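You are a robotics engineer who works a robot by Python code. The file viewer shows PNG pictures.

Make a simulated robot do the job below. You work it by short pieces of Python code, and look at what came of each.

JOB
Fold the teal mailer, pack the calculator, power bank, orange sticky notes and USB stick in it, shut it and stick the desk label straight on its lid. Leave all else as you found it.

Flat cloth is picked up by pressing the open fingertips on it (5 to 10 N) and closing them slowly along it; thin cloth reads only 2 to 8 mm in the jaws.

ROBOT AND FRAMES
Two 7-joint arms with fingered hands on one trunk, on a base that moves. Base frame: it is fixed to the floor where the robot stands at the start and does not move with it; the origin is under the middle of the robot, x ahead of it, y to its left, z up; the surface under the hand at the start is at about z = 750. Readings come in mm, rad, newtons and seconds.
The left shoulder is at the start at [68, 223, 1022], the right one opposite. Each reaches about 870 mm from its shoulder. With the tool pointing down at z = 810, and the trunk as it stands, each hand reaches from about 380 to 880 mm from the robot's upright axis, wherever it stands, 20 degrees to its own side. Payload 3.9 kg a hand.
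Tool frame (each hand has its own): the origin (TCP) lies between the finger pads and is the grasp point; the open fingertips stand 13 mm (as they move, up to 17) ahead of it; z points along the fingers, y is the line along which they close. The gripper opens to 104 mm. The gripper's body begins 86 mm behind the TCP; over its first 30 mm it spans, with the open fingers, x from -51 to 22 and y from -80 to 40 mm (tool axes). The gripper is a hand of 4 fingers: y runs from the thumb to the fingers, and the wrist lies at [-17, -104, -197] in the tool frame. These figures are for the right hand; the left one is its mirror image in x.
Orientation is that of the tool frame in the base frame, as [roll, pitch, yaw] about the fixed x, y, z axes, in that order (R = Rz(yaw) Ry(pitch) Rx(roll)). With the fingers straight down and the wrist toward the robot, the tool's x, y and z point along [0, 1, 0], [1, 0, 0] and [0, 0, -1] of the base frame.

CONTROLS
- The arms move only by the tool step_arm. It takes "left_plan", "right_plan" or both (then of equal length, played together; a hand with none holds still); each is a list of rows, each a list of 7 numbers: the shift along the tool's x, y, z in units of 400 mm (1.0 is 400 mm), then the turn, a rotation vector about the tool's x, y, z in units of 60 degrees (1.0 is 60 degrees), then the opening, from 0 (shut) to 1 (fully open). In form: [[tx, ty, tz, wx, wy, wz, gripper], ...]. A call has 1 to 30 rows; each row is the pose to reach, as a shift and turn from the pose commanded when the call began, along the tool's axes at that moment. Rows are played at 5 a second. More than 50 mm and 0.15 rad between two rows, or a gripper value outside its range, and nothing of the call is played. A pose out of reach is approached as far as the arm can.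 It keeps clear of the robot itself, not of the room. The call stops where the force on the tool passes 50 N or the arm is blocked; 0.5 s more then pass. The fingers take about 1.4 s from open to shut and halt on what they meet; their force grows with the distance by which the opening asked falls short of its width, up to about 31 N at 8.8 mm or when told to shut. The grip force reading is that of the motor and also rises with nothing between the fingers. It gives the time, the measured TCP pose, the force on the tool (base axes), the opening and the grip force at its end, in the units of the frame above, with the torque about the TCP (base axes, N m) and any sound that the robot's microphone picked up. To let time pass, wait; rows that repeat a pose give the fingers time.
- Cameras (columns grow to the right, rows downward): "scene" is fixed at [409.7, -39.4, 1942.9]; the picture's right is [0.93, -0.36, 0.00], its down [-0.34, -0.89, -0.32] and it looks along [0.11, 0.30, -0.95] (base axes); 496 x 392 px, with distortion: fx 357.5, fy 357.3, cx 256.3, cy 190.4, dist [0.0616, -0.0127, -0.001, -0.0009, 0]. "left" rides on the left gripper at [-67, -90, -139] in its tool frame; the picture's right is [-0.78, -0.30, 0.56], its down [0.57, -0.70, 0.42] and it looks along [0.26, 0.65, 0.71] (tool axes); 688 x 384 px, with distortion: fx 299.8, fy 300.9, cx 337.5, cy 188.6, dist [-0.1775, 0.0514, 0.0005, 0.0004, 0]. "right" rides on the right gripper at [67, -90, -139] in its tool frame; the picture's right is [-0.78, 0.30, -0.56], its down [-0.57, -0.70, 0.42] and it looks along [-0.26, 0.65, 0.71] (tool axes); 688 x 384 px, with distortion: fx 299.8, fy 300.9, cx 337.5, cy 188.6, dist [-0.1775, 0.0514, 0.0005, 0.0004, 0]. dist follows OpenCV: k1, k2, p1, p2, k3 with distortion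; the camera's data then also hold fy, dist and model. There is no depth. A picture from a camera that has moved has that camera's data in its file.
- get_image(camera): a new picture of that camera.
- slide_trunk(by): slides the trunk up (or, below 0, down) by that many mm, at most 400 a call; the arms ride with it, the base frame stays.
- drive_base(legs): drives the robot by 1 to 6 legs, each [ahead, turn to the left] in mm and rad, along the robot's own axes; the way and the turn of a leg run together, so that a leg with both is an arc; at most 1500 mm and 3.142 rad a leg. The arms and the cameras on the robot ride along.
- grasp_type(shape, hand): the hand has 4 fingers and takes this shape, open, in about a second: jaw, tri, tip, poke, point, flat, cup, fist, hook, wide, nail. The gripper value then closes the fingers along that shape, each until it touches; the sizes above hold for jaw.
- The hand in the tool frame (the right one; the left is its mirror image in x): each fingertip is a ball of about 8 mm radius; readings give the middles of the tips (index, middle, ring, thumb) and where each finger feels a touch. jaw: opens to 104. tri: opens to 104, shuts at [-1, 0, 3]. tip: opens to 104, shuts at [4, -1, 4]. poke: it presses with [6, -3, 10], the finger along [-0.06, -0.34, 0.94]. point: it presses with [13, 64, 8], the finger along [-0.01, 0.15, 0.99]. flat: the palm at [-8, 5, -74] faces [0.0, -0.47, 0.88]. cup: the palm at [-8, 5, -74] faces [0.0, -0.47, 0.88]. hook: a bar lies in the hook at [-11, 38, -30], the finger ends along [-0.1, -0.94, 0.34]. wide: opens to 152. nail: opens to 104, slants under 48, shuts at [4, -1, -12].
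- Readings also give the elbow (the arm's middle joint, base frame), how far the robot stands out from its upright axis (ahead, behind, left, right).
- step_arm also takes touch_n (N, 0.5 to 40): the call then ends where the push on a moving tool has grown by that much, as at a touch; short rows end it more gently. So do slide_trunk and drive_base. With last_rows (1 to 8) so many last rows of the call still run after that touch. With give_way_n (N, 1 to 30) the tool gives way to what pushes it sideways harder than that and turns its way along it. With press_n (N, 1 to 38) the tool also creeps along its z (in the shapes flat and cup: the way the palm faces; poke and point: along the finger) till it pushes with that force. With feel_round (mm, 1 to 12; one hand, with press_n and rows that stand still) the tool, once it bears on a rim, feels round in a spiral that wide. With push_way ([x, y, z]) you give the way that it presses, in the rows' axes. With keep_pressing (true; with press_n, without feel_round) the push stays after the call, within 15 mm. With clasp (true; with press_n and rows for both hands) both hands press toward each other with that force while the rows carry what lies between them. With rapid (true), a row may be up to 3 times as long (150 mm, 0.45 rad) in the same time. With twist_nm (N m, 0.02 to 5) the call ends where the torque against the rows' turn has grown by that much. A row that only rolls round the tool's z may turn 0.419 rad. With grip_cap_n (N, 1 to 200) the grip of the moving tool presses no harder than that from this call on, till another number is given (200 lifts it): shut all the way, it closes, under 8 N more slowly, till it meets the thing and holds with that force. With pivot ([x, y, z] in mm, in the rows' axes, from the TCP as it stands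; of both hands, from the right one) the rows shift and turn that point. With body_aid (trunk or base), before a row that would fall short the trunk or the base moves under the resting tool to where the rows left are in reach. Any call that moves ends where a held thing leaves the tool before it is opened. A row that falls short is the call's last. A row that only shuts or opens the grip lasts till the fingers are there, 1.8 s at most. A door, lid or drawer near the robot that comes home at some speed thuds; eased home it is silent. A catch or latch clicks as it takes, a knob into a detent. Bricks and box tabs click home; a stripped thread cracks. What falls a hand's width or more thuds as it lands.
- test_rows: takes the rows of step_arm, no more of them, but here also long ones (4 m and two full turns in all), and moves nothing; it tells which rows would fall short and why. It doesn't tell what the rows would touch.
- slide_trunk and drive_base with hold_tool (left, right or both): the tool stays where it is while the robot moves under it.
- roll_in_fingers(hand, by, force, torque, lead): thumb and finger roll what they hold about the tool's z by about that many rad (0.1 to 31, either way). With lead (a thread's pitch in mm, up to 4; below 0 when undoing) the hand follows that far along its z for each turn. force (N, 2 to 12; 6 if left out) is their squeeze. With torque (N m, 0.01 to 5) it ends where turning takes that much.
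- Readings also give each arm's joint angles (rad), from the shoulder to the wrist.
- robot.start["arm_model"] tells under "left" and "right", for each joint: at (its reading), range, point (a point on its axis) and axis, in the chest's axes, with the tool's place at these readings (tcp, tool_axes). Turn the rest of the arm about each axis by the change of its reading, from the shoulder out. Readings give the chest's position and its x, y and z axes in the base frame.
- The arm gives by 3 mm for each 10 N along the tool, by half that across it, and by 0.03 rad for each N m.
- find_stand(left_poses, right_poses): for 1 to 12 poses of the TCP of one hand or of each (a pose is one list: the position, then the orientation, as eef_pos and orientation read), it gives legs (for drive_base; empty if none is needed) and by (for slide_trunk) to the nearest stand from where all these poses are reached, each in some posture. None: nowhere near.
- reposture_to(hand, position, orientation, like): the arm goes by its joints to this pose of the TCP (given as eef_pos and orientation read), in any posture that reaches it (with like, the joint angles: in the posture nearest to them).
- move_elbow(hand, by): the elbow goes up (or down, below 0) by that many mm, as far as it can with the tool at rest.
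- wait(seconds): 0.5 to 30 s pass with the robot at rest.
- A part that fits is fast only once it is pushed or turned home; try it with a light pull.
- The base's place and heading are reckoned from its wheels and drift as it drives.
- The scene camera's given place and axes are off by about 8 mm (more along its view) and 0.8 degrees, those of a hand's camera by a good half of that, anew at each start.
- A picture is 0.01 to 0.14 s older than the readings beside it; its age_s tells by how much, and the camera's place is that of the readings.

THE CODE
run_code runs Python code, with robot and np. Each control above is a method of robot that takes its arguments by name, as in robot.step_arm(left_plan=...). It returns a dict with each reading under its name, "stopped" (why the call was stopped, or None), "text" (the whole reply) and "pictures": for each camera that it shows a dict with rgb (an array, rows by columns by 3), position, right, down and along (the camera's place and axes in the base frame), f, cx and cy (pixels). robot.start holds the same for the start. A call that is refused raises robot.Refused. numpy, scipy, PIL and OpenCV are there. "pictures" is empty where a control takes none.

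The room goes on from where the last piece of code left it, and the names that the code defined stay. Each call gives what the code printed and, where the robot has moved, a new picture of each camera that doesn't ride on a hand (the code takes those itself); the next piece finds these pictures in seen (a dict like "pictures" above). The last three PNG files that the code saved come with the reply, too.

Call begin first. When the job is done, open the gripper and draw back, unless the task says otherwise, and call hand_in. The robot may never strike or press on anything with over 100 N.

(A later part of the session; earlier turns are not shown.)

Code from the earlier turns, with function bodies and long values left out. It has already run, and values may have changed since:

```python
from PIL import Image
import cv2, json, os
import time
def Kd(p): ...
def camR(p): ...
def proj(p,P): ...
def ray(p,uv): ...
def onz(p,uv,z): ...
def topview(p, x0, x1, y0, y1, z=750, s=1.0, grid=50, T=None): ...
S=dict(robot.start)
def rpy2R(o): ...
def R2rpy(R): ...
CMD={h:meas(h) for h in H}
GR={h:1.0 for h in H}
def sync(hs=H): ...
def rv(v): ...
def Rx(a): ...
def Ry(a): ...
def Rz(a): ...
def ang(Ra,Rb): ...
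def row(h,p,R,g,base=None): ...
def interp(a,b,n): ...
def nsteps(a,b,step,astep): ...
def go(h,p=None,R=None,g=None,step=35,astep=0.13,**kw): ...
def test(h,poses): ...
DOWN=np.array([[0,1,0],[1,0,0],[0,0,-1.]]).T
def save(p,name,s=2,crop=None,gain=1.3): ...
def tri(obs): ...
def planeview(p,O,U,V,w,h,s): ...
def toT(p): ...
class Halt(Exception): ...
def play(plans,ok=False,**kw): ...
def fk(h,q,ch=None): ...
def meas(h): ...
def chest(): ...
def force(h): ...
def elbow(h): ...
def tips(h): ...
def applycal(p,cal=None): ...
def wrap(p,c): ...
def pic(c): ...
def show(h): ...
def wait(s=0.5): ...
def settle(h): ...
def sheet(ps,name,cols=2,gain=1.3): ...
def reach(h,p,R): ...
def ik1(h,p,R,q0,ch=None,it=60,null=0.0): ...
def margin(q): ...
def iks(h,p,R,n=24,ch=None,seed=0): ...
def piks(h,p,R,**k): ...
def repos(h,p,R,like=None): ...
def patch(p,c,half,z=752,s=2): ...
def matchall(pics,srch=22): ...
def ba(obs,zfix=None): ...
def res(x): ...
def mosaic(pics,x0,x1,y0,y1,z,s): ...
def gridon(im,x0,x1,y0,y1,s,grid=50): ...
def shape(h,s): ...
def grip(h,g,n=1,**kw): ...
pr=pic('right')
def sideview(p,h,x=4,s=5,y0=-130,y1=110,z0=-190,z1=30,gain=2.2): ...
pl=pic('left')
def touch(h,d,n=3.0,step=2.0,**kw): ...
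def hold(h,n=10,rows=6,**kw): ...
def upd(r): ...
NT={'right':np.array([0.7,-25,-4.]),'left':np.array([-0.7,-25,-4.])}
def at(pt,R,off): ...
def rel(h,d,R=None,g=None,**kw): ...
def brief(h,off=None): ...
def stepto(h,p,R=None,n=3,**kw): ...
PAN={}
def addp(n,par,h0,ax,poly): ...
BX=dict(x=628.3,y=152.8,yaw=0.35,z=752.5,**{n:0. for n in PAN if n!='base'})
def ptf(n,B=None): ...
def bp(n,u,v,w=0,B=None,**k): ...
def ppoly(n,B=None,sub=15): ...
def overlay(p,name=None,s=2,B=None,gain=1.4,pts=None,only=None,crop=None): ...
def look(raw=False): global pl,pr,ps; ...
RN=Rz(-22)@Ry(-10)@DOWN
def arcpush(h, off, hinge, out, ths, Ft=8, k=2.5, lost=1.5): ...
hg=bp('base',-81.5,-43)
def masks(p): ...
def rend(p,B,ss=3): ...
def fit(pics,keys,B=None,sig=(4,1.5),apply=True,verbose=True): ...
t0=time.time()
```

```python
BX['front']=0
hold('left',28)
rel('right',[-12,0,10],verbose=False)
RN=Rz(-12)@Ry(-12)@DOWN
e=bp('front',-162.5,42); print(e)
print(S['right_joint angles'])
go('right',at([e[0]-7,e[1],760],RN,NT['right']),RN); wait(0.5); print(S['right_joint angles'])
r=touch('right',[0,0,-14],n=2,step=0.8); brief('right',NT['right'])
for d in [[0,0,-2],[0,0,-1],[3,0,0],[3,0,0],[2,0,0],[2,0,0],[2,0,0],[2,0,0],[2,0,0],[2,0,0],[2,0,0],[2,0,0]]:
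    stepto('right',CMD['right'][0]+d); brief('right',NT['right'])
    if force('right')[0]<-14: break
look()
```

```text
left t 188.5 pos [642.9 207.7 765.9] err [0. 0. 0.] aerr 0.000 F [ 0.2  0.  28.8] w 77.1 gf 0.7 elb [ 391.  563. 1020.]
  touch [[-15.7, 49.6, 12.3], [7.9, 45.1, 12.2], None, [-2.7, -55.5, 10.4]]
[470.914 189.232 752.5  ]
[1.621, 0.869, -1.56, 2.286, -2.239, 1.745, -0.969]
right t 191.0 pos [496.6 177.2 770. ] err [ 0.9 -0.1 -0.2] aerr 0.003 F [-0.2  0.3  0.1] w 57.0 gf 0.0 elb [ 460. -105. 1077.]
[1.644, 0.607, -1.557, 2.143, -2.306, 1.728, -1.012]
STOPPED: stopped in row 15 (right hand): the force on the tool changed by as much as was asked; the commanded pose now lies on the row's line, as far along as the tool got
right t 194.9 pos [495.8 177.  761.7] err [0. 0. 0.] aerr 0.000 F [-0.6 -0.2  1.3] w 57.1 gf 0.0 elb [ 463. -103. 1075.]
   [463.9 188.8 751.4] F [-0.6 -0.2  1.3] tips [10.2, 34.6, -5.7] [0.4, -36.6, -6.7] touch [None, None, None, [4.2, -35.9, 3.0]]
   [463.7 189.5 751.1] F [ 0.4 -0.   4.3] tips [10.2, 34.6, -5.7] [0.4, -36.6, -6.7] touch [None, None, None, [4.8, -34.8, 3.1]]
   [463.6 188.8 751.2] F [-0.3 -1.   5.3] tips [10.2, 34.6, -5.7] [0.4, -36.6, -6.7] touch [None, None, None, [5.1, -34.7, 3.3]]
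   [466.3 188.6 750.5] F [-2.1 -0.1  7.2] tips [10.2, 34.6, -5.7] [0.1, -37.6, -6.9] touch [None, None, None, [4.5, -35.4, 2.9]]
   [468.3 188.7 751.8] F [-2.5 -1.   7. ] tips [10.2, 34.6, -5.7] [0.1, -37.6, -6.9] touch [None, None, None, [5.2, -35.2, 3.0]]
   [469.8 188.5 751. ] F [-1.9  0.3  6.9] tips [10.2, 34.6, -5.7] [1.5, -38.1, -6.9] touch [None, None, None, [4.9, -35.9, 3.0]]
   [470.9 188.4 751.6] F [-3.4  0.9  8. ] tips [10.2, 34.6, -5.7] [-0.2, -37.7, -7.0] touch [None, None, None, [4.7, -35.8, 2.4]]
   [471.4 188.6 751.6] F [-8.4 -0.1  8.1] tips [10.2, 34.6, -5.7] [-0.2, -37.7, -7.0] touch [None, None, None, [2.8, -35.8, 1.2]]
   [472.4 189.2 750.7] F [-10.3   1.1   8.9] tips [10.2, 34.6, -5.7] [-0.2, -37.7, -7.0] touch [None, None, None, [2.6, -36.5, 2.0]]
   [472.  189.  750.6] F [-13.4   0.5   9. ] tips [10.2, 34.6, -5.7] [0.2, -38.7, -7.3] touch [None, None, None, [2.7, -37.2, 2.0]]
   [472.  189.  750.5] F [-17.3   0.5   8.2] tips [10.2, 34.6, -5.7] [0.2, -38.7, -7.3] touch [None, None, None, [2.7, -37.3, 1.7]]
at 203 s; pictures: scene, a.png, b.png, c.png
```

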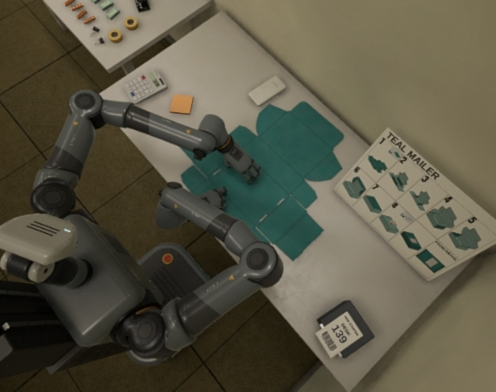

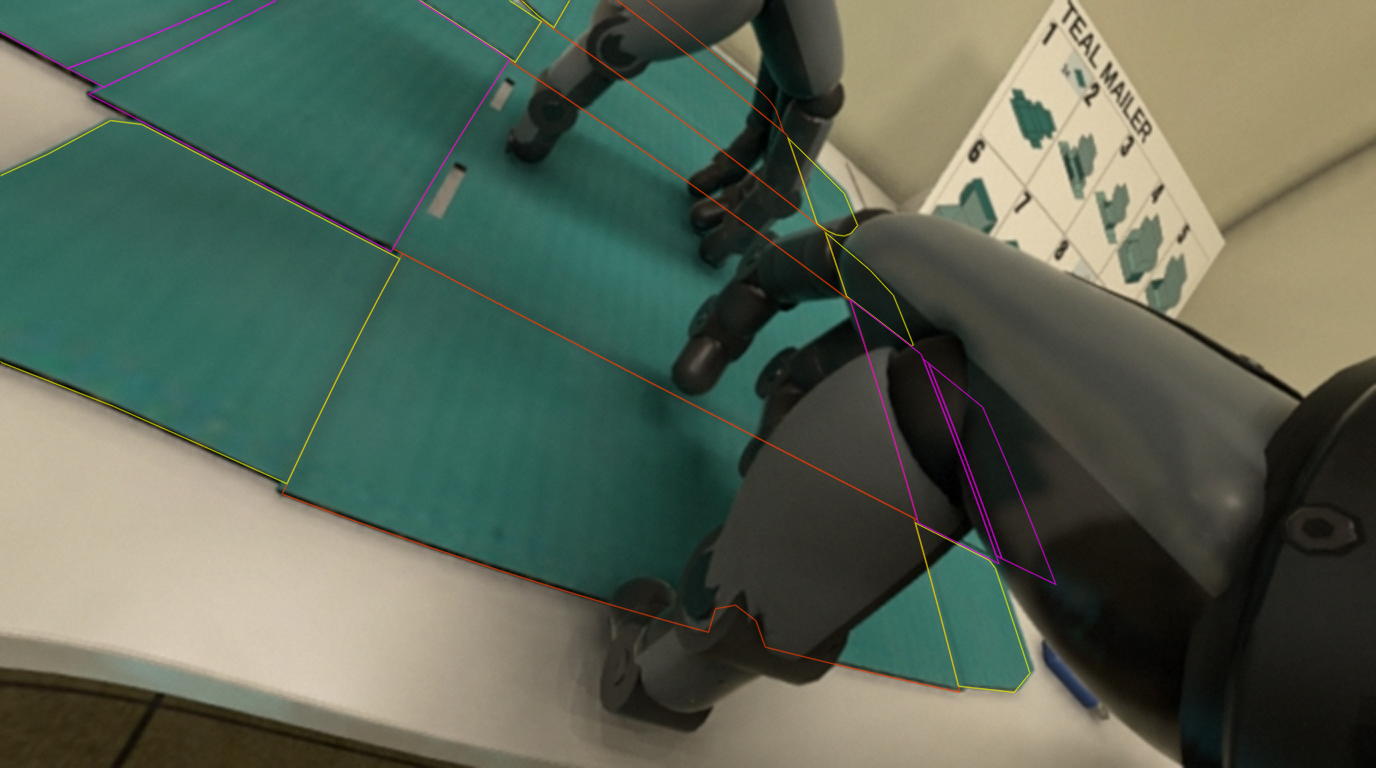

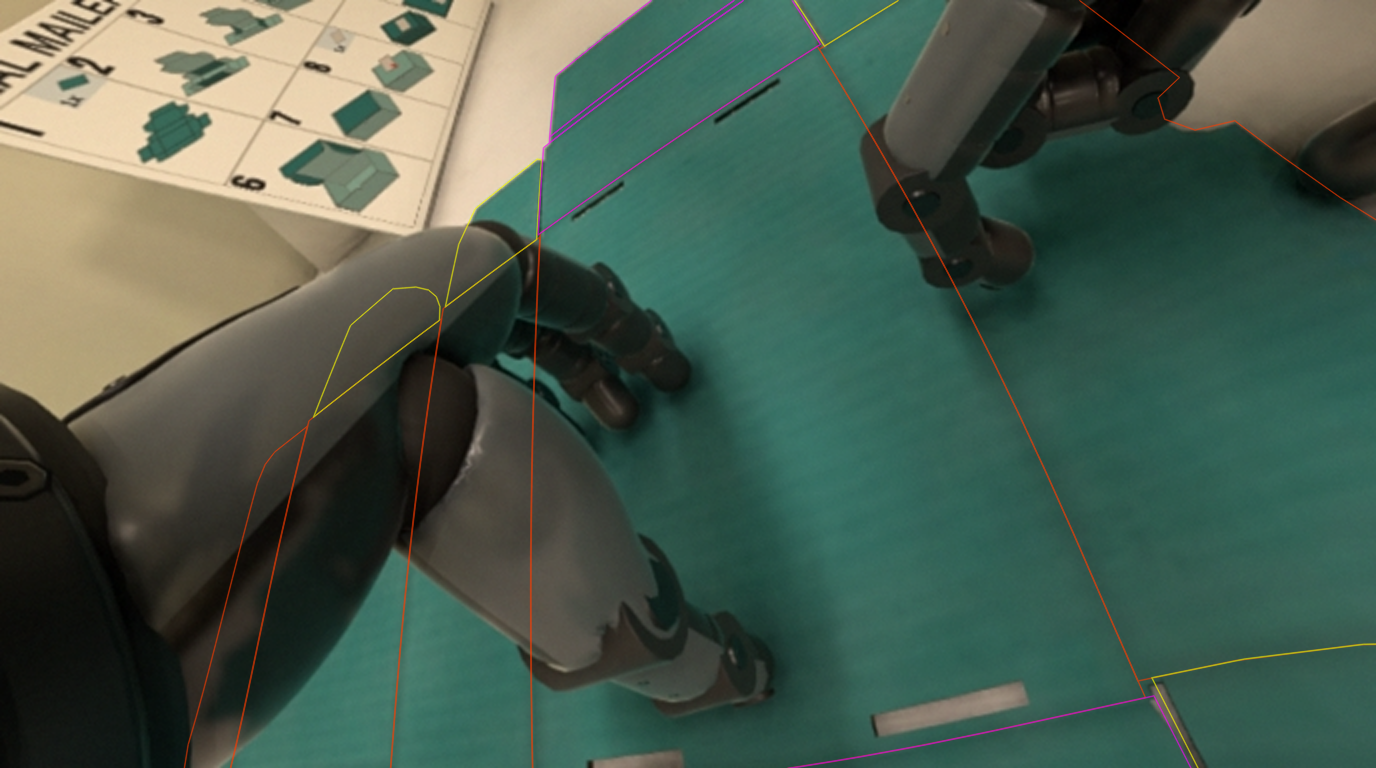

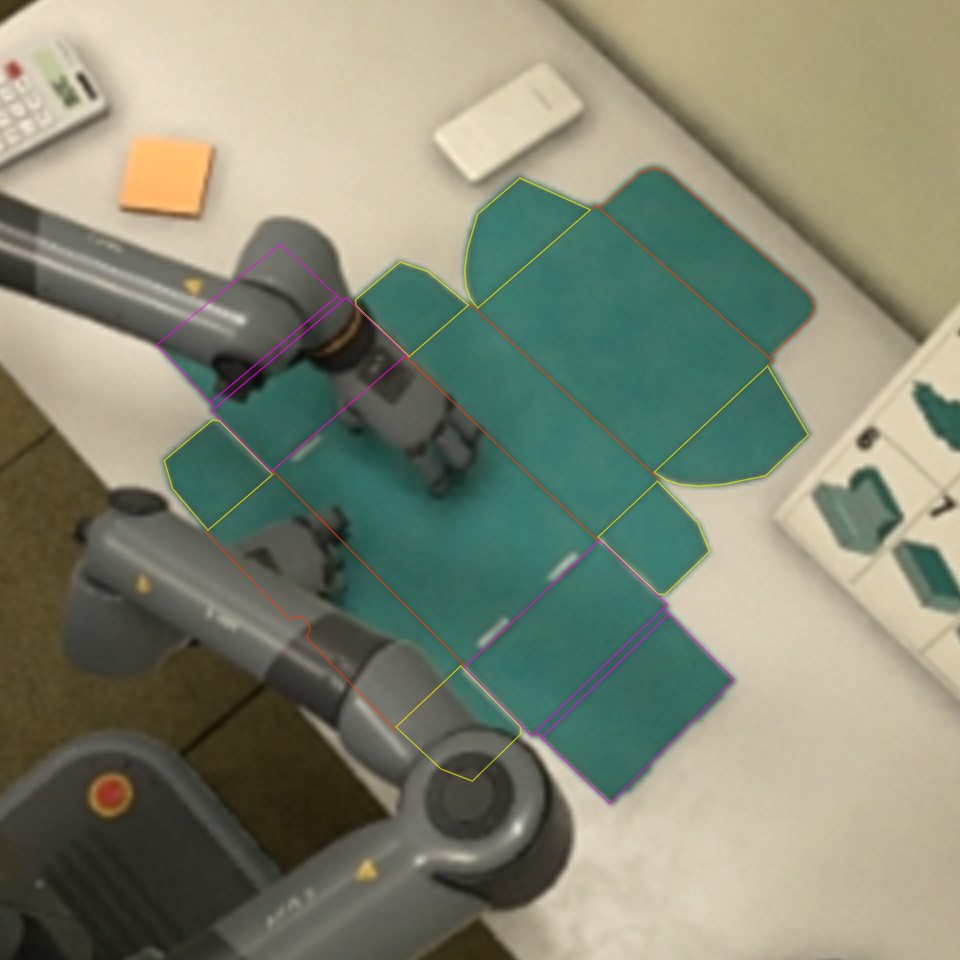

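```python
hg=bp('base',-81.5,42); hg[2]=751; print(hg)
out=Rz(BX['yaw'])@np.array([-1,0,0.])
ok=arcpush('right',NT['right'],hg,out,[0,1.5,3,5,7,9,11,13,16,19,22,25,28,31,35,39],Ft=15)
BX['front']=35 if ok else 5
look()
```

```text
[551.837 192.757 751.   ]
th 0 r 70.0 | meas th -0.5 r 79.7 Fr 15.0 Ft 3.3 [None, None, None, [4.3, -36.6, 2.5]]
th 2 r 70.1 | meas th -0.3 r 79.0 Fr 14.5 Ft -0.2 [None, None, None, [3.8, -36.7, 2.9]]
th 3 r 69.8 | meas th 1.5 r 78.5 Fr 15.3 Ft -1.0 [None, None, None, [3.9, -36.9, 3.3]]
th 5 r 70.0 | meas th 2.8 r 78.0 Fr 13.8 Ft -0.8 [None, None, None, [4.7, -36.2, 3.2]]
th 7 r 69.5 | meas th 4.5 r 77.0 Fr 14.1 Ft -1.6 [None, None, None, [5.3, -36.4, 3.1]]
th 9 r 69.1 | meas th 7.1 r 77.2 Fr 15.2 Ft -3.3 [None, None, None, [3.9, -35.9, 3.6]]
th 11 r 69.2 | meas th 8.8 r 76.5 Fr 14.0 Ft -3.1 [None, None, None, [5.2, -36.0, 3.3]]
th 13 r 68.8 | meas th 10.5 r 78.6 Fr 14.4 Ft -2.7 [None, None, None, [5.1, -36.1, 2.9]]
th 16 r 68.6 | meas th 13.1 r 75.8 Fr 15.7 Ft -4.0 [None, None, None, [5.6, -36.8, 2.9]]
th 19 r 68.8 | meas th 16.1 r 76.9 Fr 16.2 Ft -5.4 [None, None, None, [5.7, -37.2, 3.7]]
th 22 r 69.3 | meas th 18.7 r 76.5 Fr 15.1 Ft -5.3 [None, None, None, [5.1, -36.6, 3.4]]
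th 25 r 69.4 | meas th 21.1 r 77.4 Fr 16.4 Ft -5.9 [None, None, None, [5.5, -36.7, 3.1]]
th 28 r 69.9 | meas th 25.2 r 76.6 Fr 14.6 Ft -6.0 [None, None, None, [5.2, -37.1, 2.1]]
th 31 r 69.8 | meas th 28.0 r 76.8 Fr 15.1 Ft -6.2 [None, None, None, [4.3, -36.5, 3.1]]
th 35 r 69.8 | meas th 30.4 r 76.8 Fr 17.6 Ft -6.4 [None, None, None, [5.2, -36.9, 3.2]]
th 39 r 70.8 | meas th 35.1 r 76.9 Fr 15.5 Ft -5.0 [None, None, None, [4.9, -36.1, 1.8]]
at 213 s; pictures: scene, a.png, b.png, c.png
```

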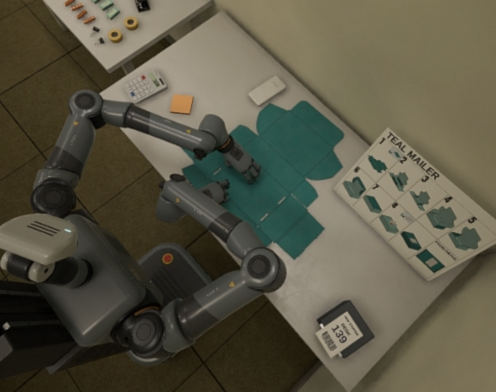

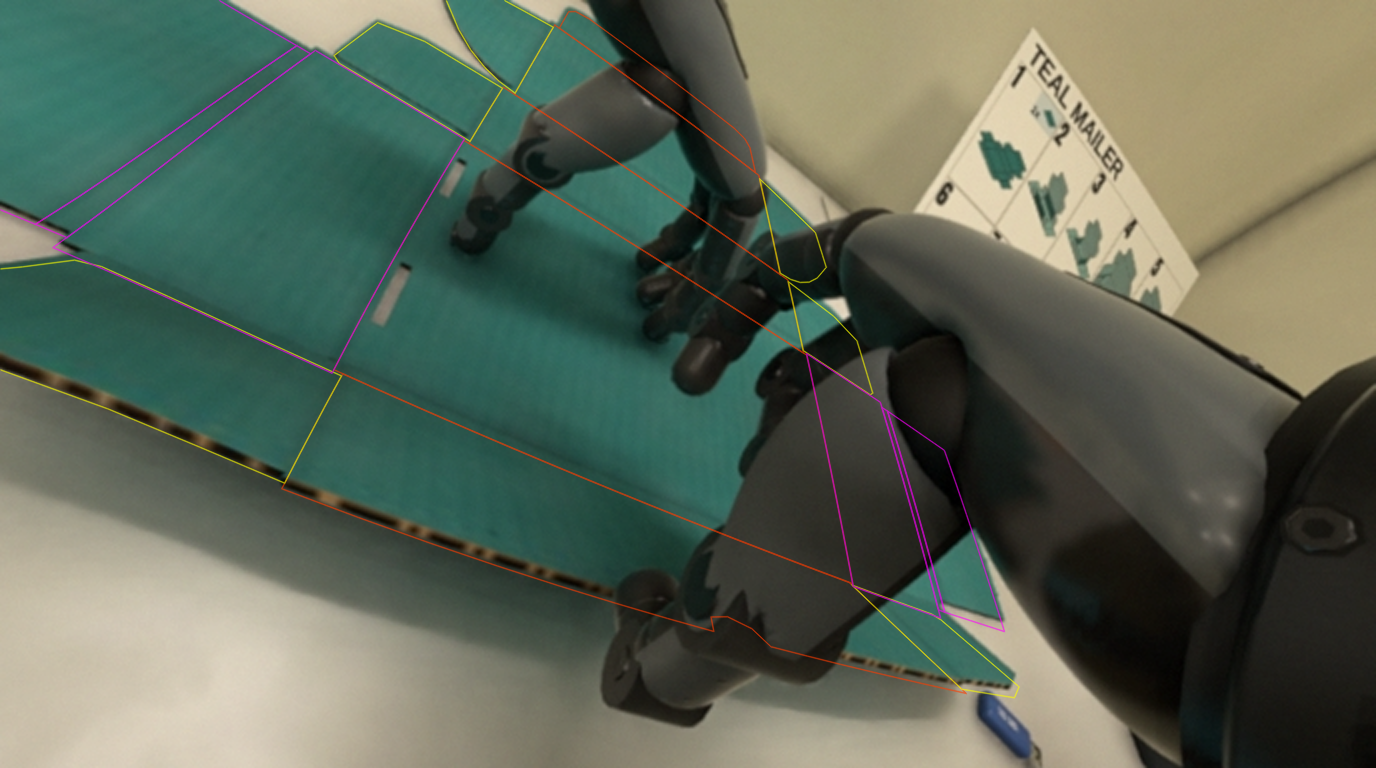

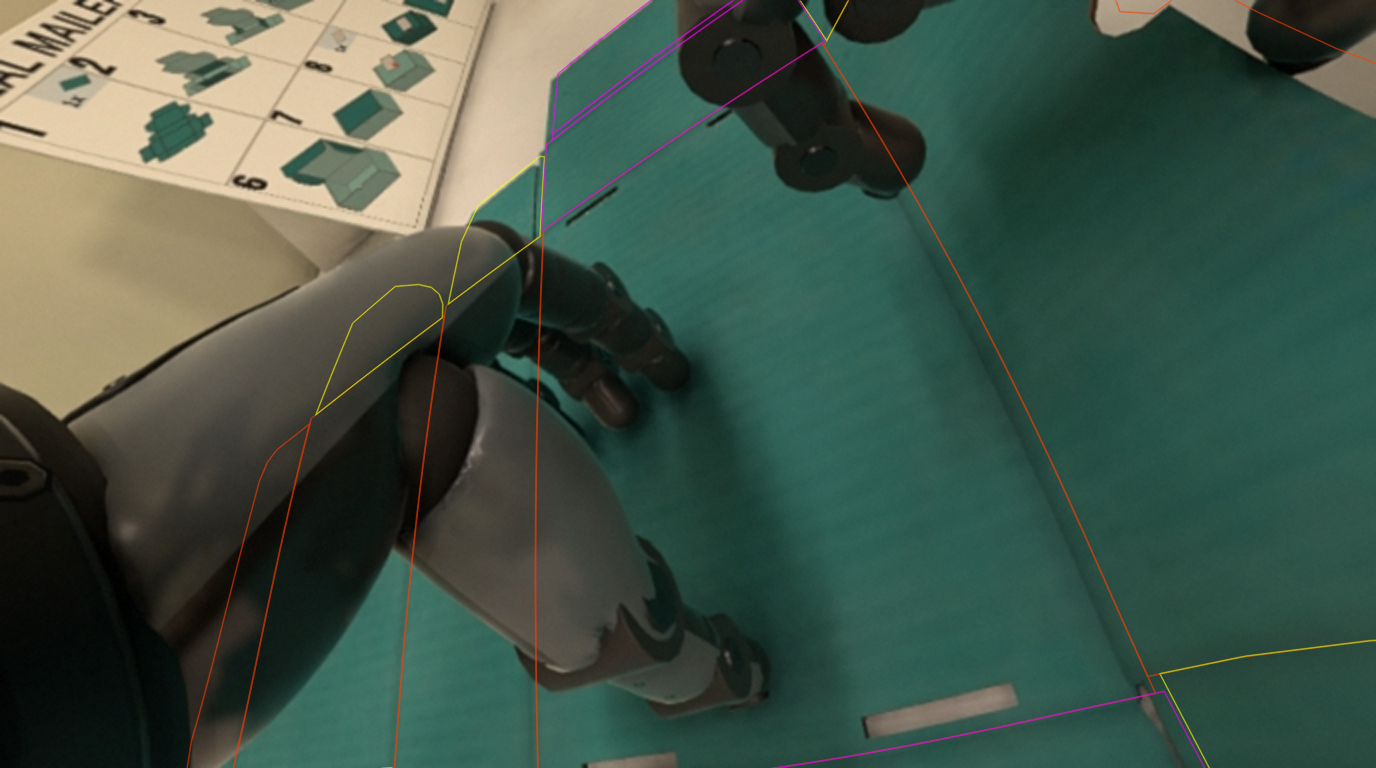

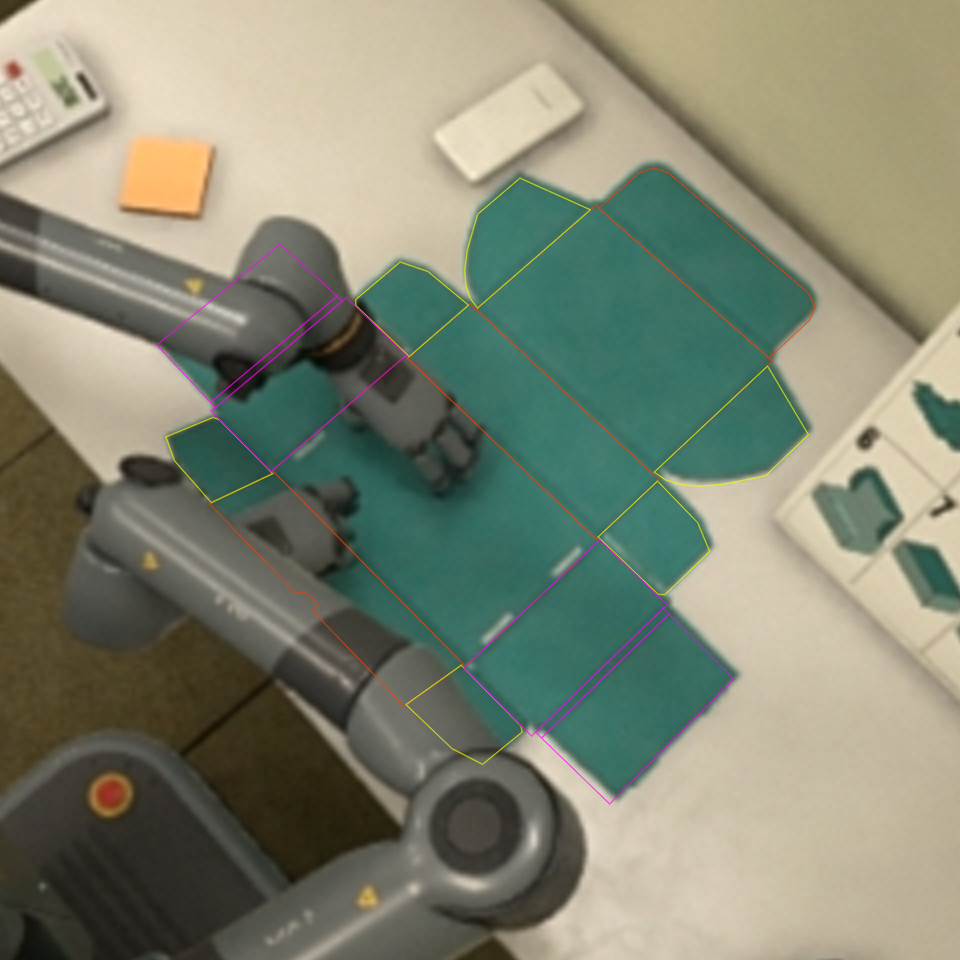

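```python
ok=arcpush('right',NT['right'],hg,out,[43,47,51,55,58],Ft=14)
ps=pic('scene'); pr=pic('right'); BX['front']=54; fit([ps,pr],['x','y','yaw','front'])
a=np.radians(54); e=out*np.cos(a)+np.array([0,0,np.sin(a)]); tn=-out*np.sin(a)+np.array([0,0,np.cos(a)])
rel('right',e*6-tn*22,step=5); rel('right',out*20+[0,0,25],step=10); wait(1)
ps=pic('scene'); pr=pic('right'); BX['front']=35; fit([ps,pr],['x','y','yaw','front'])
wait(10)
ps=pic('scene'); pr=pic('right'); fit([ps,pr],['x','y','yaw','front'])
look()
```

```text
th 43 r 70.8 | meas th 39.0 r 77.0 Fr 16.3 Ft -5.6 [None, None, None, [5.3, -36.1, 3.0]]
th 47 r 71.8 | meas th 42.8 r 77.8 Fr 14.1 Ft -5.9 [None, None, None, [5.2, -36.2, 3.7]]
th 51 r 71.8 | meas th 47.2 r 78.0 Fr 14.4 Ft -5.7 [None, None, None, [5.0, -35.9, 2.3]]
th 55 r 72.0 | meas th 51.4 r 78.1 Fr 15.5 Ft -5.1 [None, None, None, [5.1, -35.1, 3.6]]
th 58 r 72.6 | meas th 54.0 r 79.3 Fr 15.0 Ft -5.2 [None, None, None, [5.4, -36.2, 2.4]]
{'x': np.float64(639.0), 'y': np.float64(153.7), 'yaw': np.float64(3.0), 'front': np.float64(53.2)} sens [4.6 2.7 4.5 7.7]
right t 217.4 pos [521.1 175.8 812.6] err [-2.9 -1.6 -2.1] aerr 0.009 F [-3.4  0.4  1.6] w 56.8 gf 0.1 elb [ 454. -124. 1108.]
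right t 218.6 pos [503.8 176.4 839.3] err [-0.2 -0.1 -0.4] aerr 0.005 F [ 0.5 -0.3 -0.4] w 57.3 gf 0.0 elb [ 448. -125. 1122.]
{'x': np.float64(638.5), 'y': np.float64(155.8), 'yaw': np.float64(3.1), 'front': np.float64(27.8)} sens [3.6 4.1 4.9 3.7]
{'x': np.float64(638.5), 'y': np.float64(155.7), 'yaw': np.float64(3.1), 'front': np.float64(27.7)} sens [3.6 4.2 4.8 3.4]
at 230 s; pictures: scene, a.png, b.png, c.png
```

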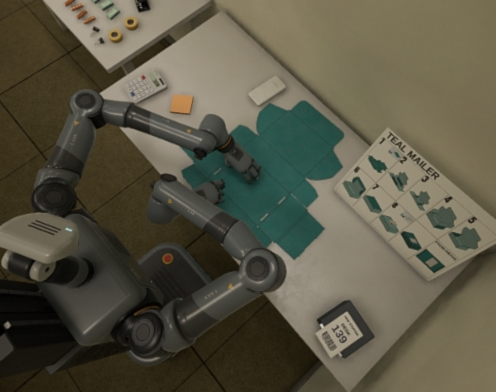

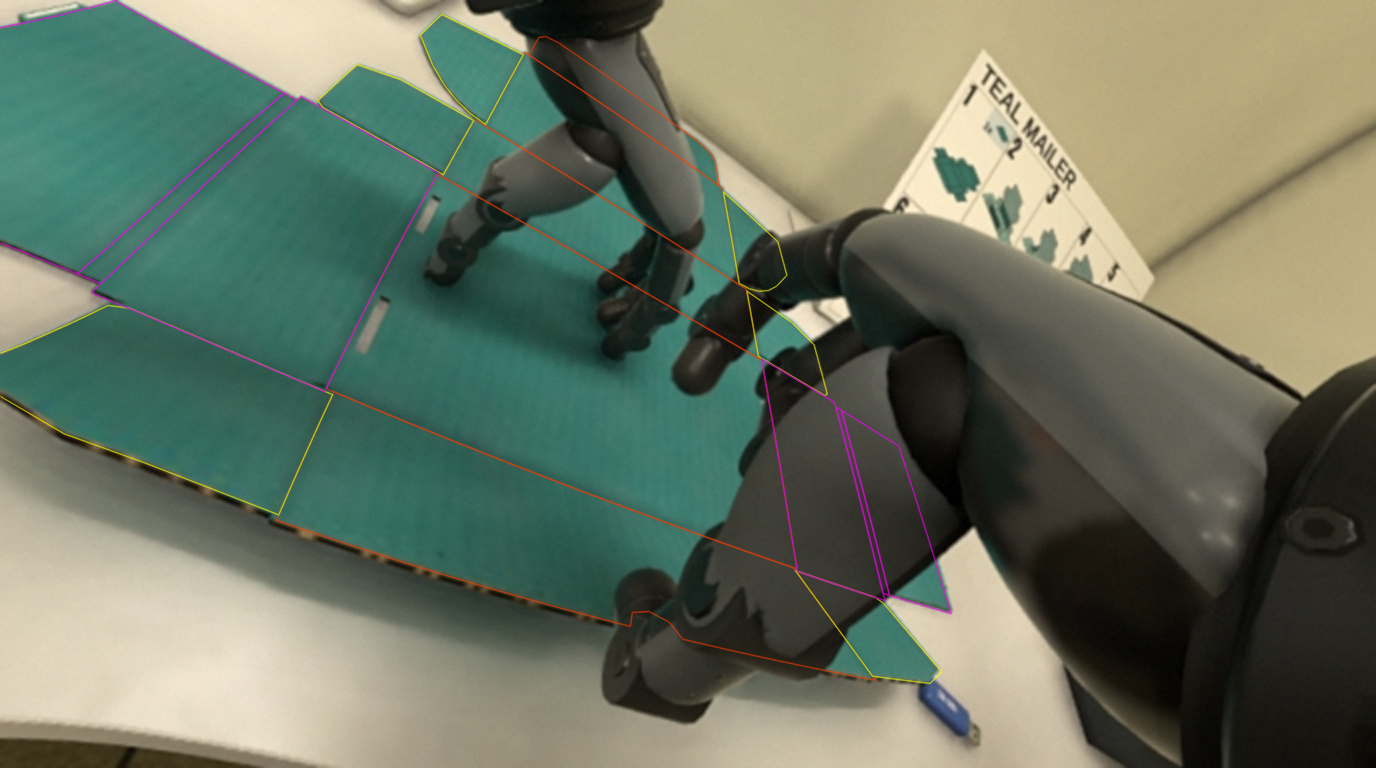

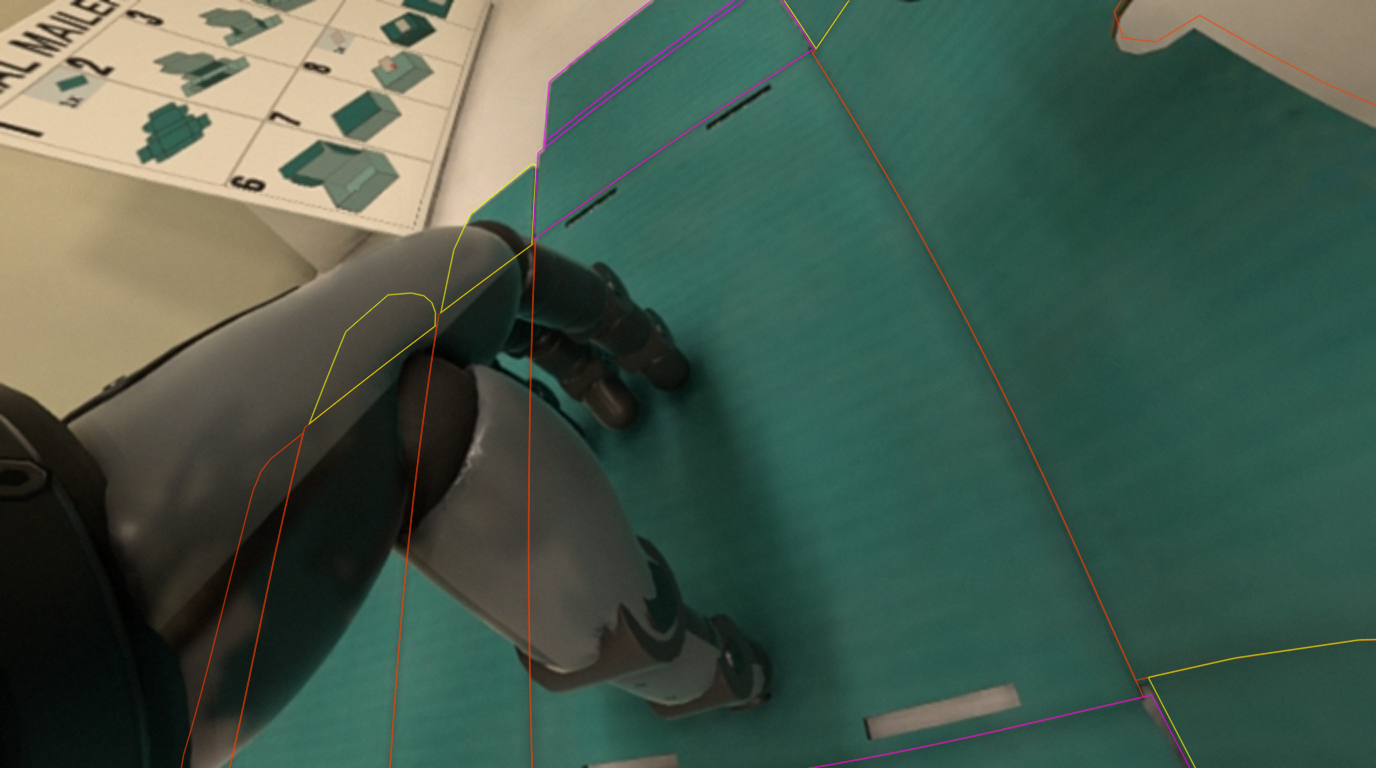

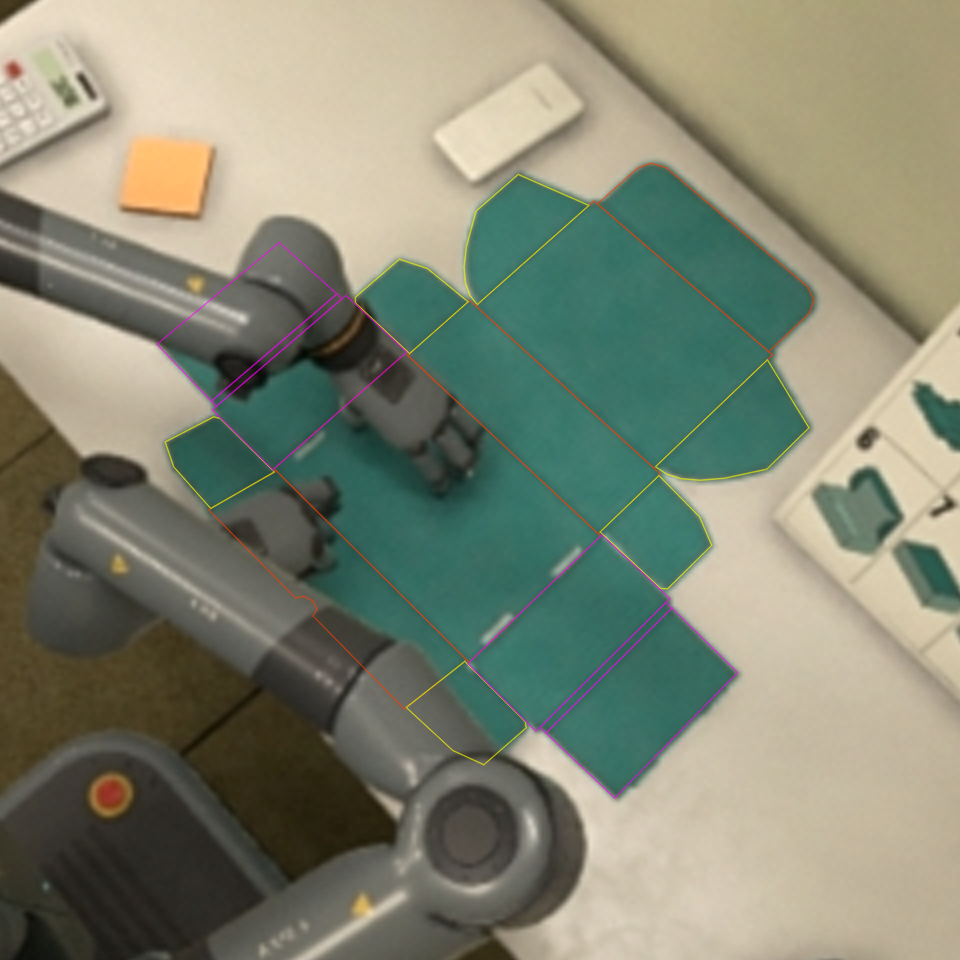

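```python
SH={'left':'jaw','right':'nail'}
def shape(h,s):
    r=upd(robot.grasp_type(shape=s,hand=h)); GR[h]=1.0; SH[h]=s; return r
def lerp(a,b,t): return np.array(a,float)*(1-t)+np.array(b,float)*t
def handcaps(sh,g):
    # right hand, tool frame: list of (name,a,b,r)
    C=[]
    def chain(n,P,rs):
        for i in range(len(P)-1): C.append((n+str(i),np.array(P[i],float),np.array(P[i+1],float),rs[i]))
    for x in (6,-14,-35): C.append(('palm',np.array([x*0.6-6,-45,-114.]),np.array([x,28,-80.]),16))
    C.append(('flange',np.array([-17,-62,-141.]),np.array([-17,-66,-146.]),34))
    C.append(('j7',np.array([-17,-80,-165.]),np.array([-17,-118,-216.]),47))
    C.append(('cam',np.array([70,-96,-146.]),np.array([72,-100,-150.]),22)); C.append(('camarm',np.array([10,-75,-150.]),np.array([70,-100,-150.]),10))
    w=8+52*g
    def fing(x,xt,dz=0): return [[x,36,-76+dz],lerp([xt,38,-29],[xt,55,-30],g)+[0,0,dz],lerp([xt,25,-5],[xt,62,-9],g)+[0,0,dz],[xt,w+1,5+dz]]
    th=[[4,-23,-92],lerp([2,-31,-45],[2,-40,-46],g),lerp([0,-21,-14],[0,-52,-15],g),[0,-w,3]]
    curl=lambda x,dz:[[x,34,-76+dz],[x,33,-31+dz],[x,5,-33+dz],[x,-4,-47+dz]]
    ix=fing(12,7+5*g); mi=fing(-11,-11); ri=fing(-34,-30-5*g,-4)
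    if sh in('tip','nail','poke','point'): mi=curl(-11,0); ri=curl(-30,-7)
    if sh=='nail' and g<0.68:
        t=min(1,(0.68-g)/0.22)
        ixn=[[12,36,-76],[10,w+34,-36],[10,w+21,-13],[10,w,-11]]; thn=[[4,-23,-92],[2,-w-14,-48],[0,-w-19,-18],[0,-w,-13]]
        ix=[lerp(a,b,t) for a,b in zip(ix,ixn)]; th=[lerp(a,b,t) for a,b in zip(th,thn)]
    if sh=='poke': ix=[[12,35,-76],[8,22,-28],[7,10,-6],[6,1,4]]; th=[[4,-23,-92],[4,-42,-47],[6,-17,-23],[7,-3,-40]]
    if sh=='point': ix=[[12,36,-76],[12,52,-29],[12,59,-7],[12,63,5]]; th=[[4,-23,-92],[10,-10,-44],[15,19,-18],[18,32,-25]]
    if sh=='flat':
        ix=[[12,36,-76],[14,70,-48],[15,85,-33],[16,96,-23]]; mi=[[-11,38,-74],[-11,76,-44],[-11,92,-27],[-11,104,-15]]; ri=[[-34,34,-78],[-37,72,-50],[-38,86,-35],[-39,98,-24]]; th=[[6,-23,-92],[24,10,-72],[35,36,-57],[43,56,-46]]
    if sh=='wide':
        w=8+76*g; ix=[[12,36,-76],[12,66,-40],[12,80,-22],[12,w,-12]]; mi=[[-11]+p[1:] for p in ix]; ri=[[-35]+p[1:] for p in ix]; th=[[4,-23,-92],[2,-52,-54],[0,-72,-28],[0,-w,-13]]
    chain('index',ix,[10,9.5,8.5]); chain('middle',mi,[10,9.5,8.5]); chain('ring',ri,[10,9.5,8.5]); chain('thumb',th,[16,10.5,9])
    return C
def caps(h,p,R,g=None,sh=None,q=None):
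    m=np.array([1,1,1.]) if h=='right' else np.array([-1,1,1.])
    C=[(n,p+R@(a*m),p+R@(b*m),r) for n,a,b,r in handcaps(sh or SH[h],GR[h] if g is None else g)]
    if q is not None:
        P,RR,pts,axs=fk(h,q); d=pts[5]-pts[4]; e5=pts[4]+axs[4]*(d@axs[4])
        C+=[('upper',pts[1],pts[3],58),('fore0',pts[3],pts[4],52),('fore',pts[4],e5,43),('j6',e5+(e5-pts[5])*0.15,pts[5],42)]
    return C
def curcaps(h): return caps(h,*meas(h),q=S[h+'_joint angles'])
def capspts(C,d=8):
    P=[];r=[];n=[]
    for nm,a,b,rr in C:
        k=max(1,int(np.linalg.norm(b-a)/max(d,rr/2)))
        for i in range(k+1): P.append(a+(b-a)*i/k); r.append(rr); n.append(nm)
    return np.array(P),np.array(r),n
def polydist(q,poly):
    a=poly[:,:2]; b=np.roll(a,-1,0); ab=b-a
    t=np.clip(((q[:,None,:2]-a)*ab).sum(-1)/(ab*ab).sum(-1),0,1)
    d=np.linalg.norm(q[:,None,:2]-(a+t[...,None]*ab),axis=-1).min(1)
    x,y=q[:,0:1],q[:,1:2]
    ins=(((a[:,1]>y)!=(b[:,1]>y))&(x<(ab[:,0])*(y-a[:,1])/(ab[:,1]+1e-12)+a[:,0])).sum(1)%2==1
    return np.hypot(np.where(ins,0,d),q[:,2]+1.25)-1.25
STAND=(np.array([852,-50,750.]),np.array([0,-1,0.]),np.array([155,0,268.])/np.hypot(155,268))
def clear(C,B=None,other=None,lim=15):
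    P,r,n=capspts(C); out={}
    def add(nm,d):
        for i in np.where(d<lim)[0]:
            k=(n[i],nm); out[k]=min(out.get(k,1e9),d[i])
    for nm in PAN:
        R,t=ptf(nm,B); add(nm,polydist((P-t)@R,PAN[nm]['poly'])-r)
    add('table',np.hypot(np.maximum(0,433-P[:,0]),np.maximum(0,P[:,2]-750))-r)
    O,U,V=STAND; add('stand',polydist((P-O)@np.array([U,V,np.cross(U,V)]).T,np.array([[0,0],[430,0],[430,312],[0,312.]]))-r)
    add('wall',1070-P[:,0]-r); add('wallR',P[:,1]+545-r)
    if other is not None:
        Q,rq,nq=capspts(other); D=np.linalg.norm(P[:,None]-Q,axis=-1)-rq
        add('otherarm',D.min(1)-r)
    return sorted([(round(float(v)),)+k for k,v in out.items()])
def drawcaps(p,C,s=3):
    a=cv2.resize(np.clip(p['rgb']*1.5,0,255).astype(np.uint8),None,fx=s,fy=s,interpolation=cv2.INTER_CUBIC)
    P,r,n=capspts(C); uv=proj(p,P); z=(P-p['position'])@p['along']; m=np.zeros(a.shape[:2],np.uint8)
    for u,rr,zz in zip(uv,r,z):
        if np.isfinite(u).all() and zz>40: cv2.circle(m,tuple(((u+0.5)*s).astype(int)),int(rr*p['f']/zz*s),255,-1)
    a[cv2.Canny(m,50,100)>0]=(255,255,0); return Image.fromarray(a)
drawcaps(ps,curcaps('left')+curcaps('right')).save('a.png'); drawcaps(pr,curcaps('left'),2).save('b.png')
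print(clear(curcaps('left'),other=curcaps('right')))
```

```text
[(-2, 'index2', 'base'), (-1, 'middle2', 'base'), (-1, 'thumb2', 'base'), (1, 'index2', 'table'), (1, 'middle2', 'table'), (2, 'thumb2', 'table'), (3, 'ring2', 'base'), (6, 'ring2', 'table'), (10, 'index1', 'base'), (11, 'middle1', 'base'), (13, 'index1', 'table'), (13, 'middle1', 'table')]
at 230 s; pictures: a.png, b.png
```

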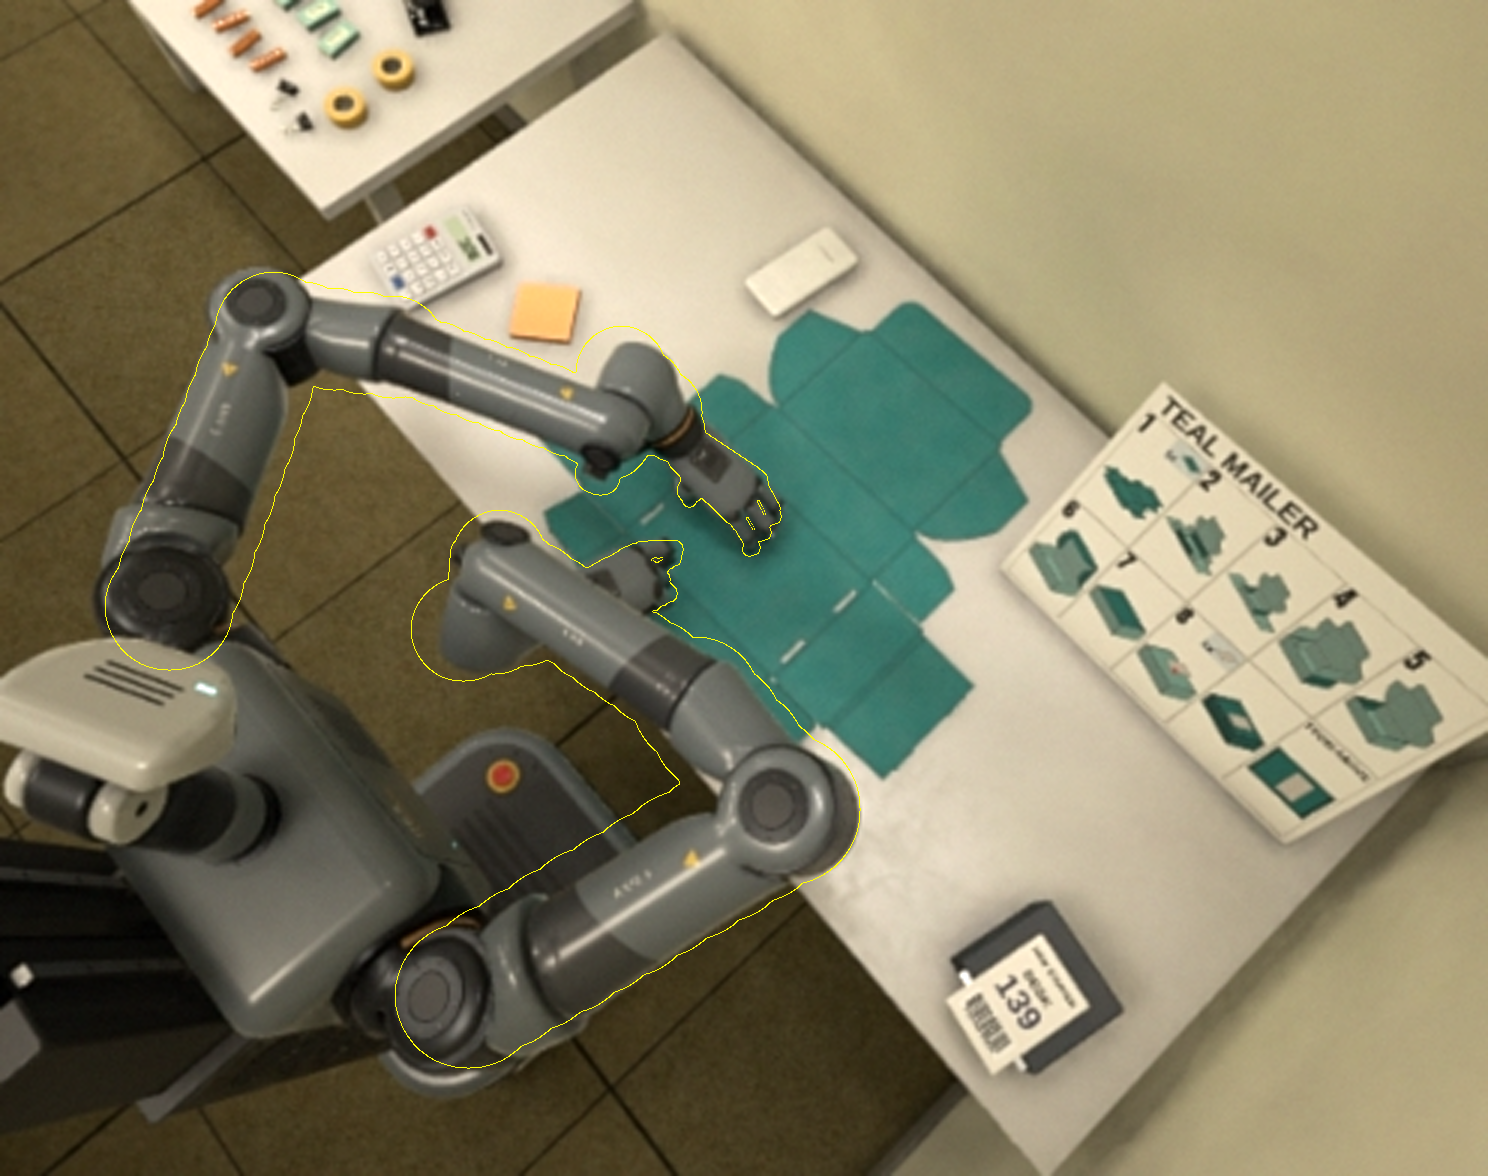

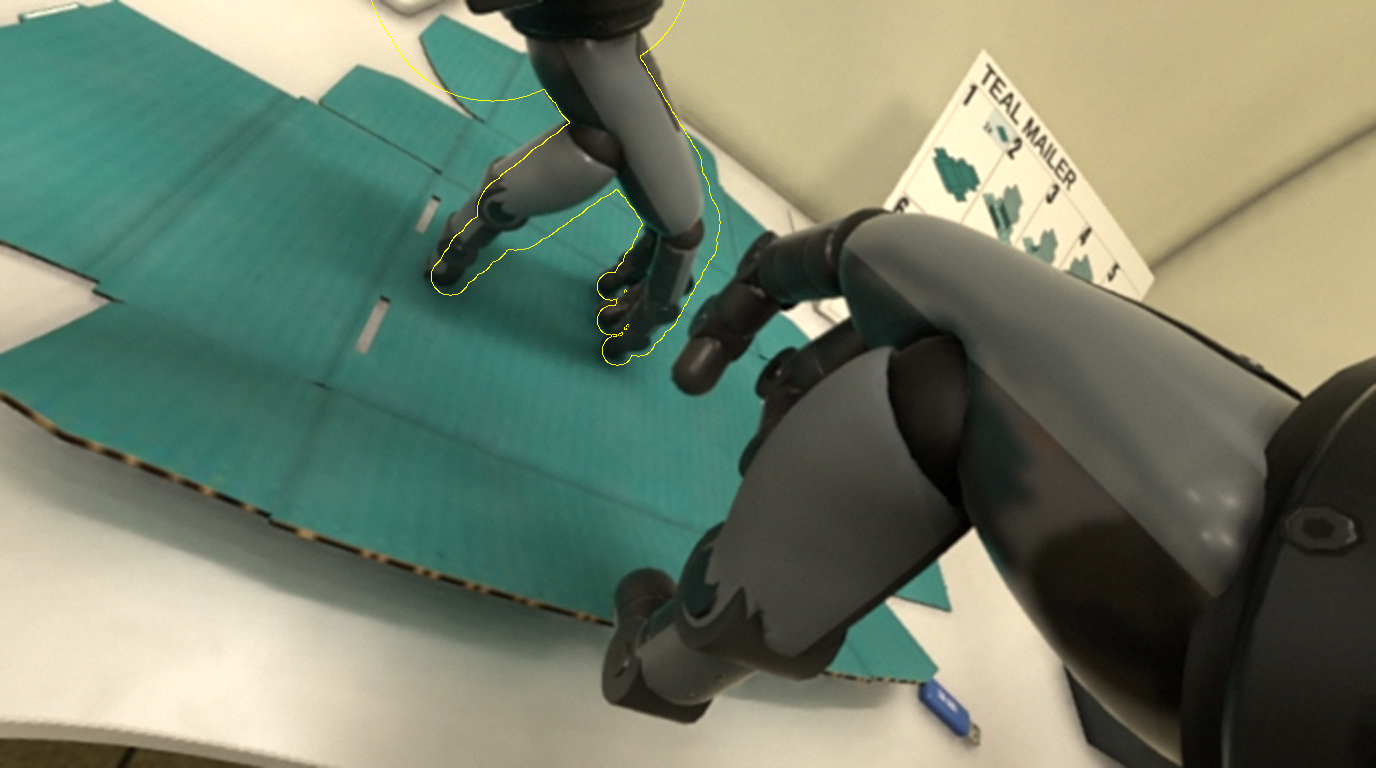

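```python
def tipped(phi,B=None,**k):
    # box state with the bottom panel tipped by phi about the back crease, back wall flat
    B=dict(B or BX,**k); hg=bp('base',81.5,0,B=B); c=hg+Rz(B['yaw'])@Ry(phi)@np.array([-81.5,0,0])
    return dict(B,x=c[0],y=c[1],z=c[2],pitch=phi,back=phi)
def qfor(h,p,R,q0=None):
    q,e,pts=ik1(h,np.array(p,float),R,S[h+'_joint angles'] if q0 is None else q0,it=30,null=0.1); return q,e
def check(h,poses,Bs=None,other=None,g=None,sh=None,lim=12,q0=None,skip=()):
    q=q0
    for i,x in enumerate(poses):
        p,R=x[:2]; q,e=qfor(h,p,R,q)
        B=Bs[i] if isinstance(Bs,list) else Bs
        o=other[i] if other is not None and isinstance(other[0],list) else other
        c=[c for c in clear(caps(h,p,R,g if len(x)<3 else x[2],sh,q),B,o,lim) if c[1:] not in skip]
        print(i,np.round(p),'ik %.0f m %.2f'%(e,margin(q)),c[:7])
    return q
B0=dict(BX)
RL=Rz(-100)@DOWN; pL=bp('back',118,45); pL[2]=765
qL=check('left',[(pL,RL)],tipped(62,front=36),g=0.75); print(qL)
CL=caps('left',pL,RL,0.75,'jaw',qL)
TB=np.array([0.7,-31,-13.]); RN=Rz(3)@Ry(-5)@DOWN
Bs=[tipped(f,front=fr) for f,fr in [(0,28),(10,34),(20,36),(35,36),(50,36),(62,36)]]
poses=[(at(bp('front',-150,-30,-11,B=B),RN,TB),RN) for B in Bs]
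check('right',poses,Bs,CL,g=0.44)
```

```text
0 [754. 207. 765.] ik 0 m 0.62 [(-22, 'fore', 'earFL'), (-1, 'index2', 'back'), (-1, 'middle2', 'back'), (0, 'thumb2', 'back'), (2, 'index2', 'table'), (2, 'middle2', 'table'), (3, 'ring2', 'back')]
[ 1.355  0.43  -1.02   0.741  1.914 -1.392 -1.282]
0 [525. 119. 765.] ik 0 m 0.26 [(-1, 'thumb2', 'front'), (0, 'thumb1', 'front'), (5, 'thumb0', 'front')]
1 [536. 119. 810.] ik 0 m 0.27 [(-1, 'thumb2', 'front'), (5, 'thumb1', 'front'), (6, 'thumb0', 'front')]
2 [553. 120. 849.] ik 0 m 0.33 [(-1, 'thumb2', 'front'), (8, 'thumb0', 'front'), (8, 'thumb1', 'front')]
3 [588. 122. 897.] ik 0 m 0.46 [(-1, 'thumb2', 'front'), (12, 'thumb0', 'front'), (12, 'thumb1', 'front')]
4 [633. 125. 935.] ik 0 m 0.65 [(-1, 'thumb2', 'front')]
5 [676. 127. 956.] ik 0 m 0.83 [(-1, 'thumb2', 'front')]
at 230 s; pictures: none, as the robot has not moved
```

```python
for yaw,v in [(-100,95),(-90,95),(-90,105)]:
    RL=Rz(yaw)@DOWN; pL=bp('back',122,v); pL[2]=765
    for f in (45,55,62):
        qL=check('left',[(pL,RL)],tipped(f,front=36),g=0.85,lim=30,skip=[(a+b,c) for a in('index','middle','ring','thumb') for b in '012' for c in ('back','table','lid','earBL','dustL')])
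```

```text
0 [755. 257. 765.] ik 0 m 0.58 [(10, 'index2', 'base'), (17, 'index1', 'base')]
0 [755. 257. 765.] ik 0 m 0.58 [(8, 'fore', 'earFL'), (11, 'index2', 'base'), (16, 'index1', 'base'), (29, 'index0', 'base')]
0 [755. 257. 765.] ik 0 m 0.58 [(-6, 'fore', 'earFL'), (11, 'index2', 'base'), (15, 'index1', 'base'), (25, 'index0', 'base')]
0 [755. 257. 765.] ik 0 m 0.73 [(19, 'index2', 'base'), (24, 'index1', 'base')]
0 [755. 257. 765.] ik 0 m 0.73 [(11, 'fore', 'earFL'), (19, 'index2', 'base'), (24, 'index1', 'base')]
0 [755. 257. 765.] ik 0 m 0.73 [(-5, 'fore', 'earFL'), (19, 'index2', 'base'), (23, 'index1', 'base'), (25, 'cam', 'earFL')]
0 [755. 267. 765.] ik 0 m 0.72 [(19, 'index2', 'base'), (24, 'index1', 'base')]
0 [755. 267. 765.] ik 0 m 0.72 [(16, 'fore', 'earFL'), (19, 'index2', 'base'), (24, 'index1', 'base')]
0 [755. 267. 765.] ik 0 m 0.72 [(0, 'fore', 'earFL'), (19, 'index2', 'base'), (23, 'index1', 'base'), (26, 'cam', 'earFL')]
at 230 s; pictures: none, as the robot has not moved
```

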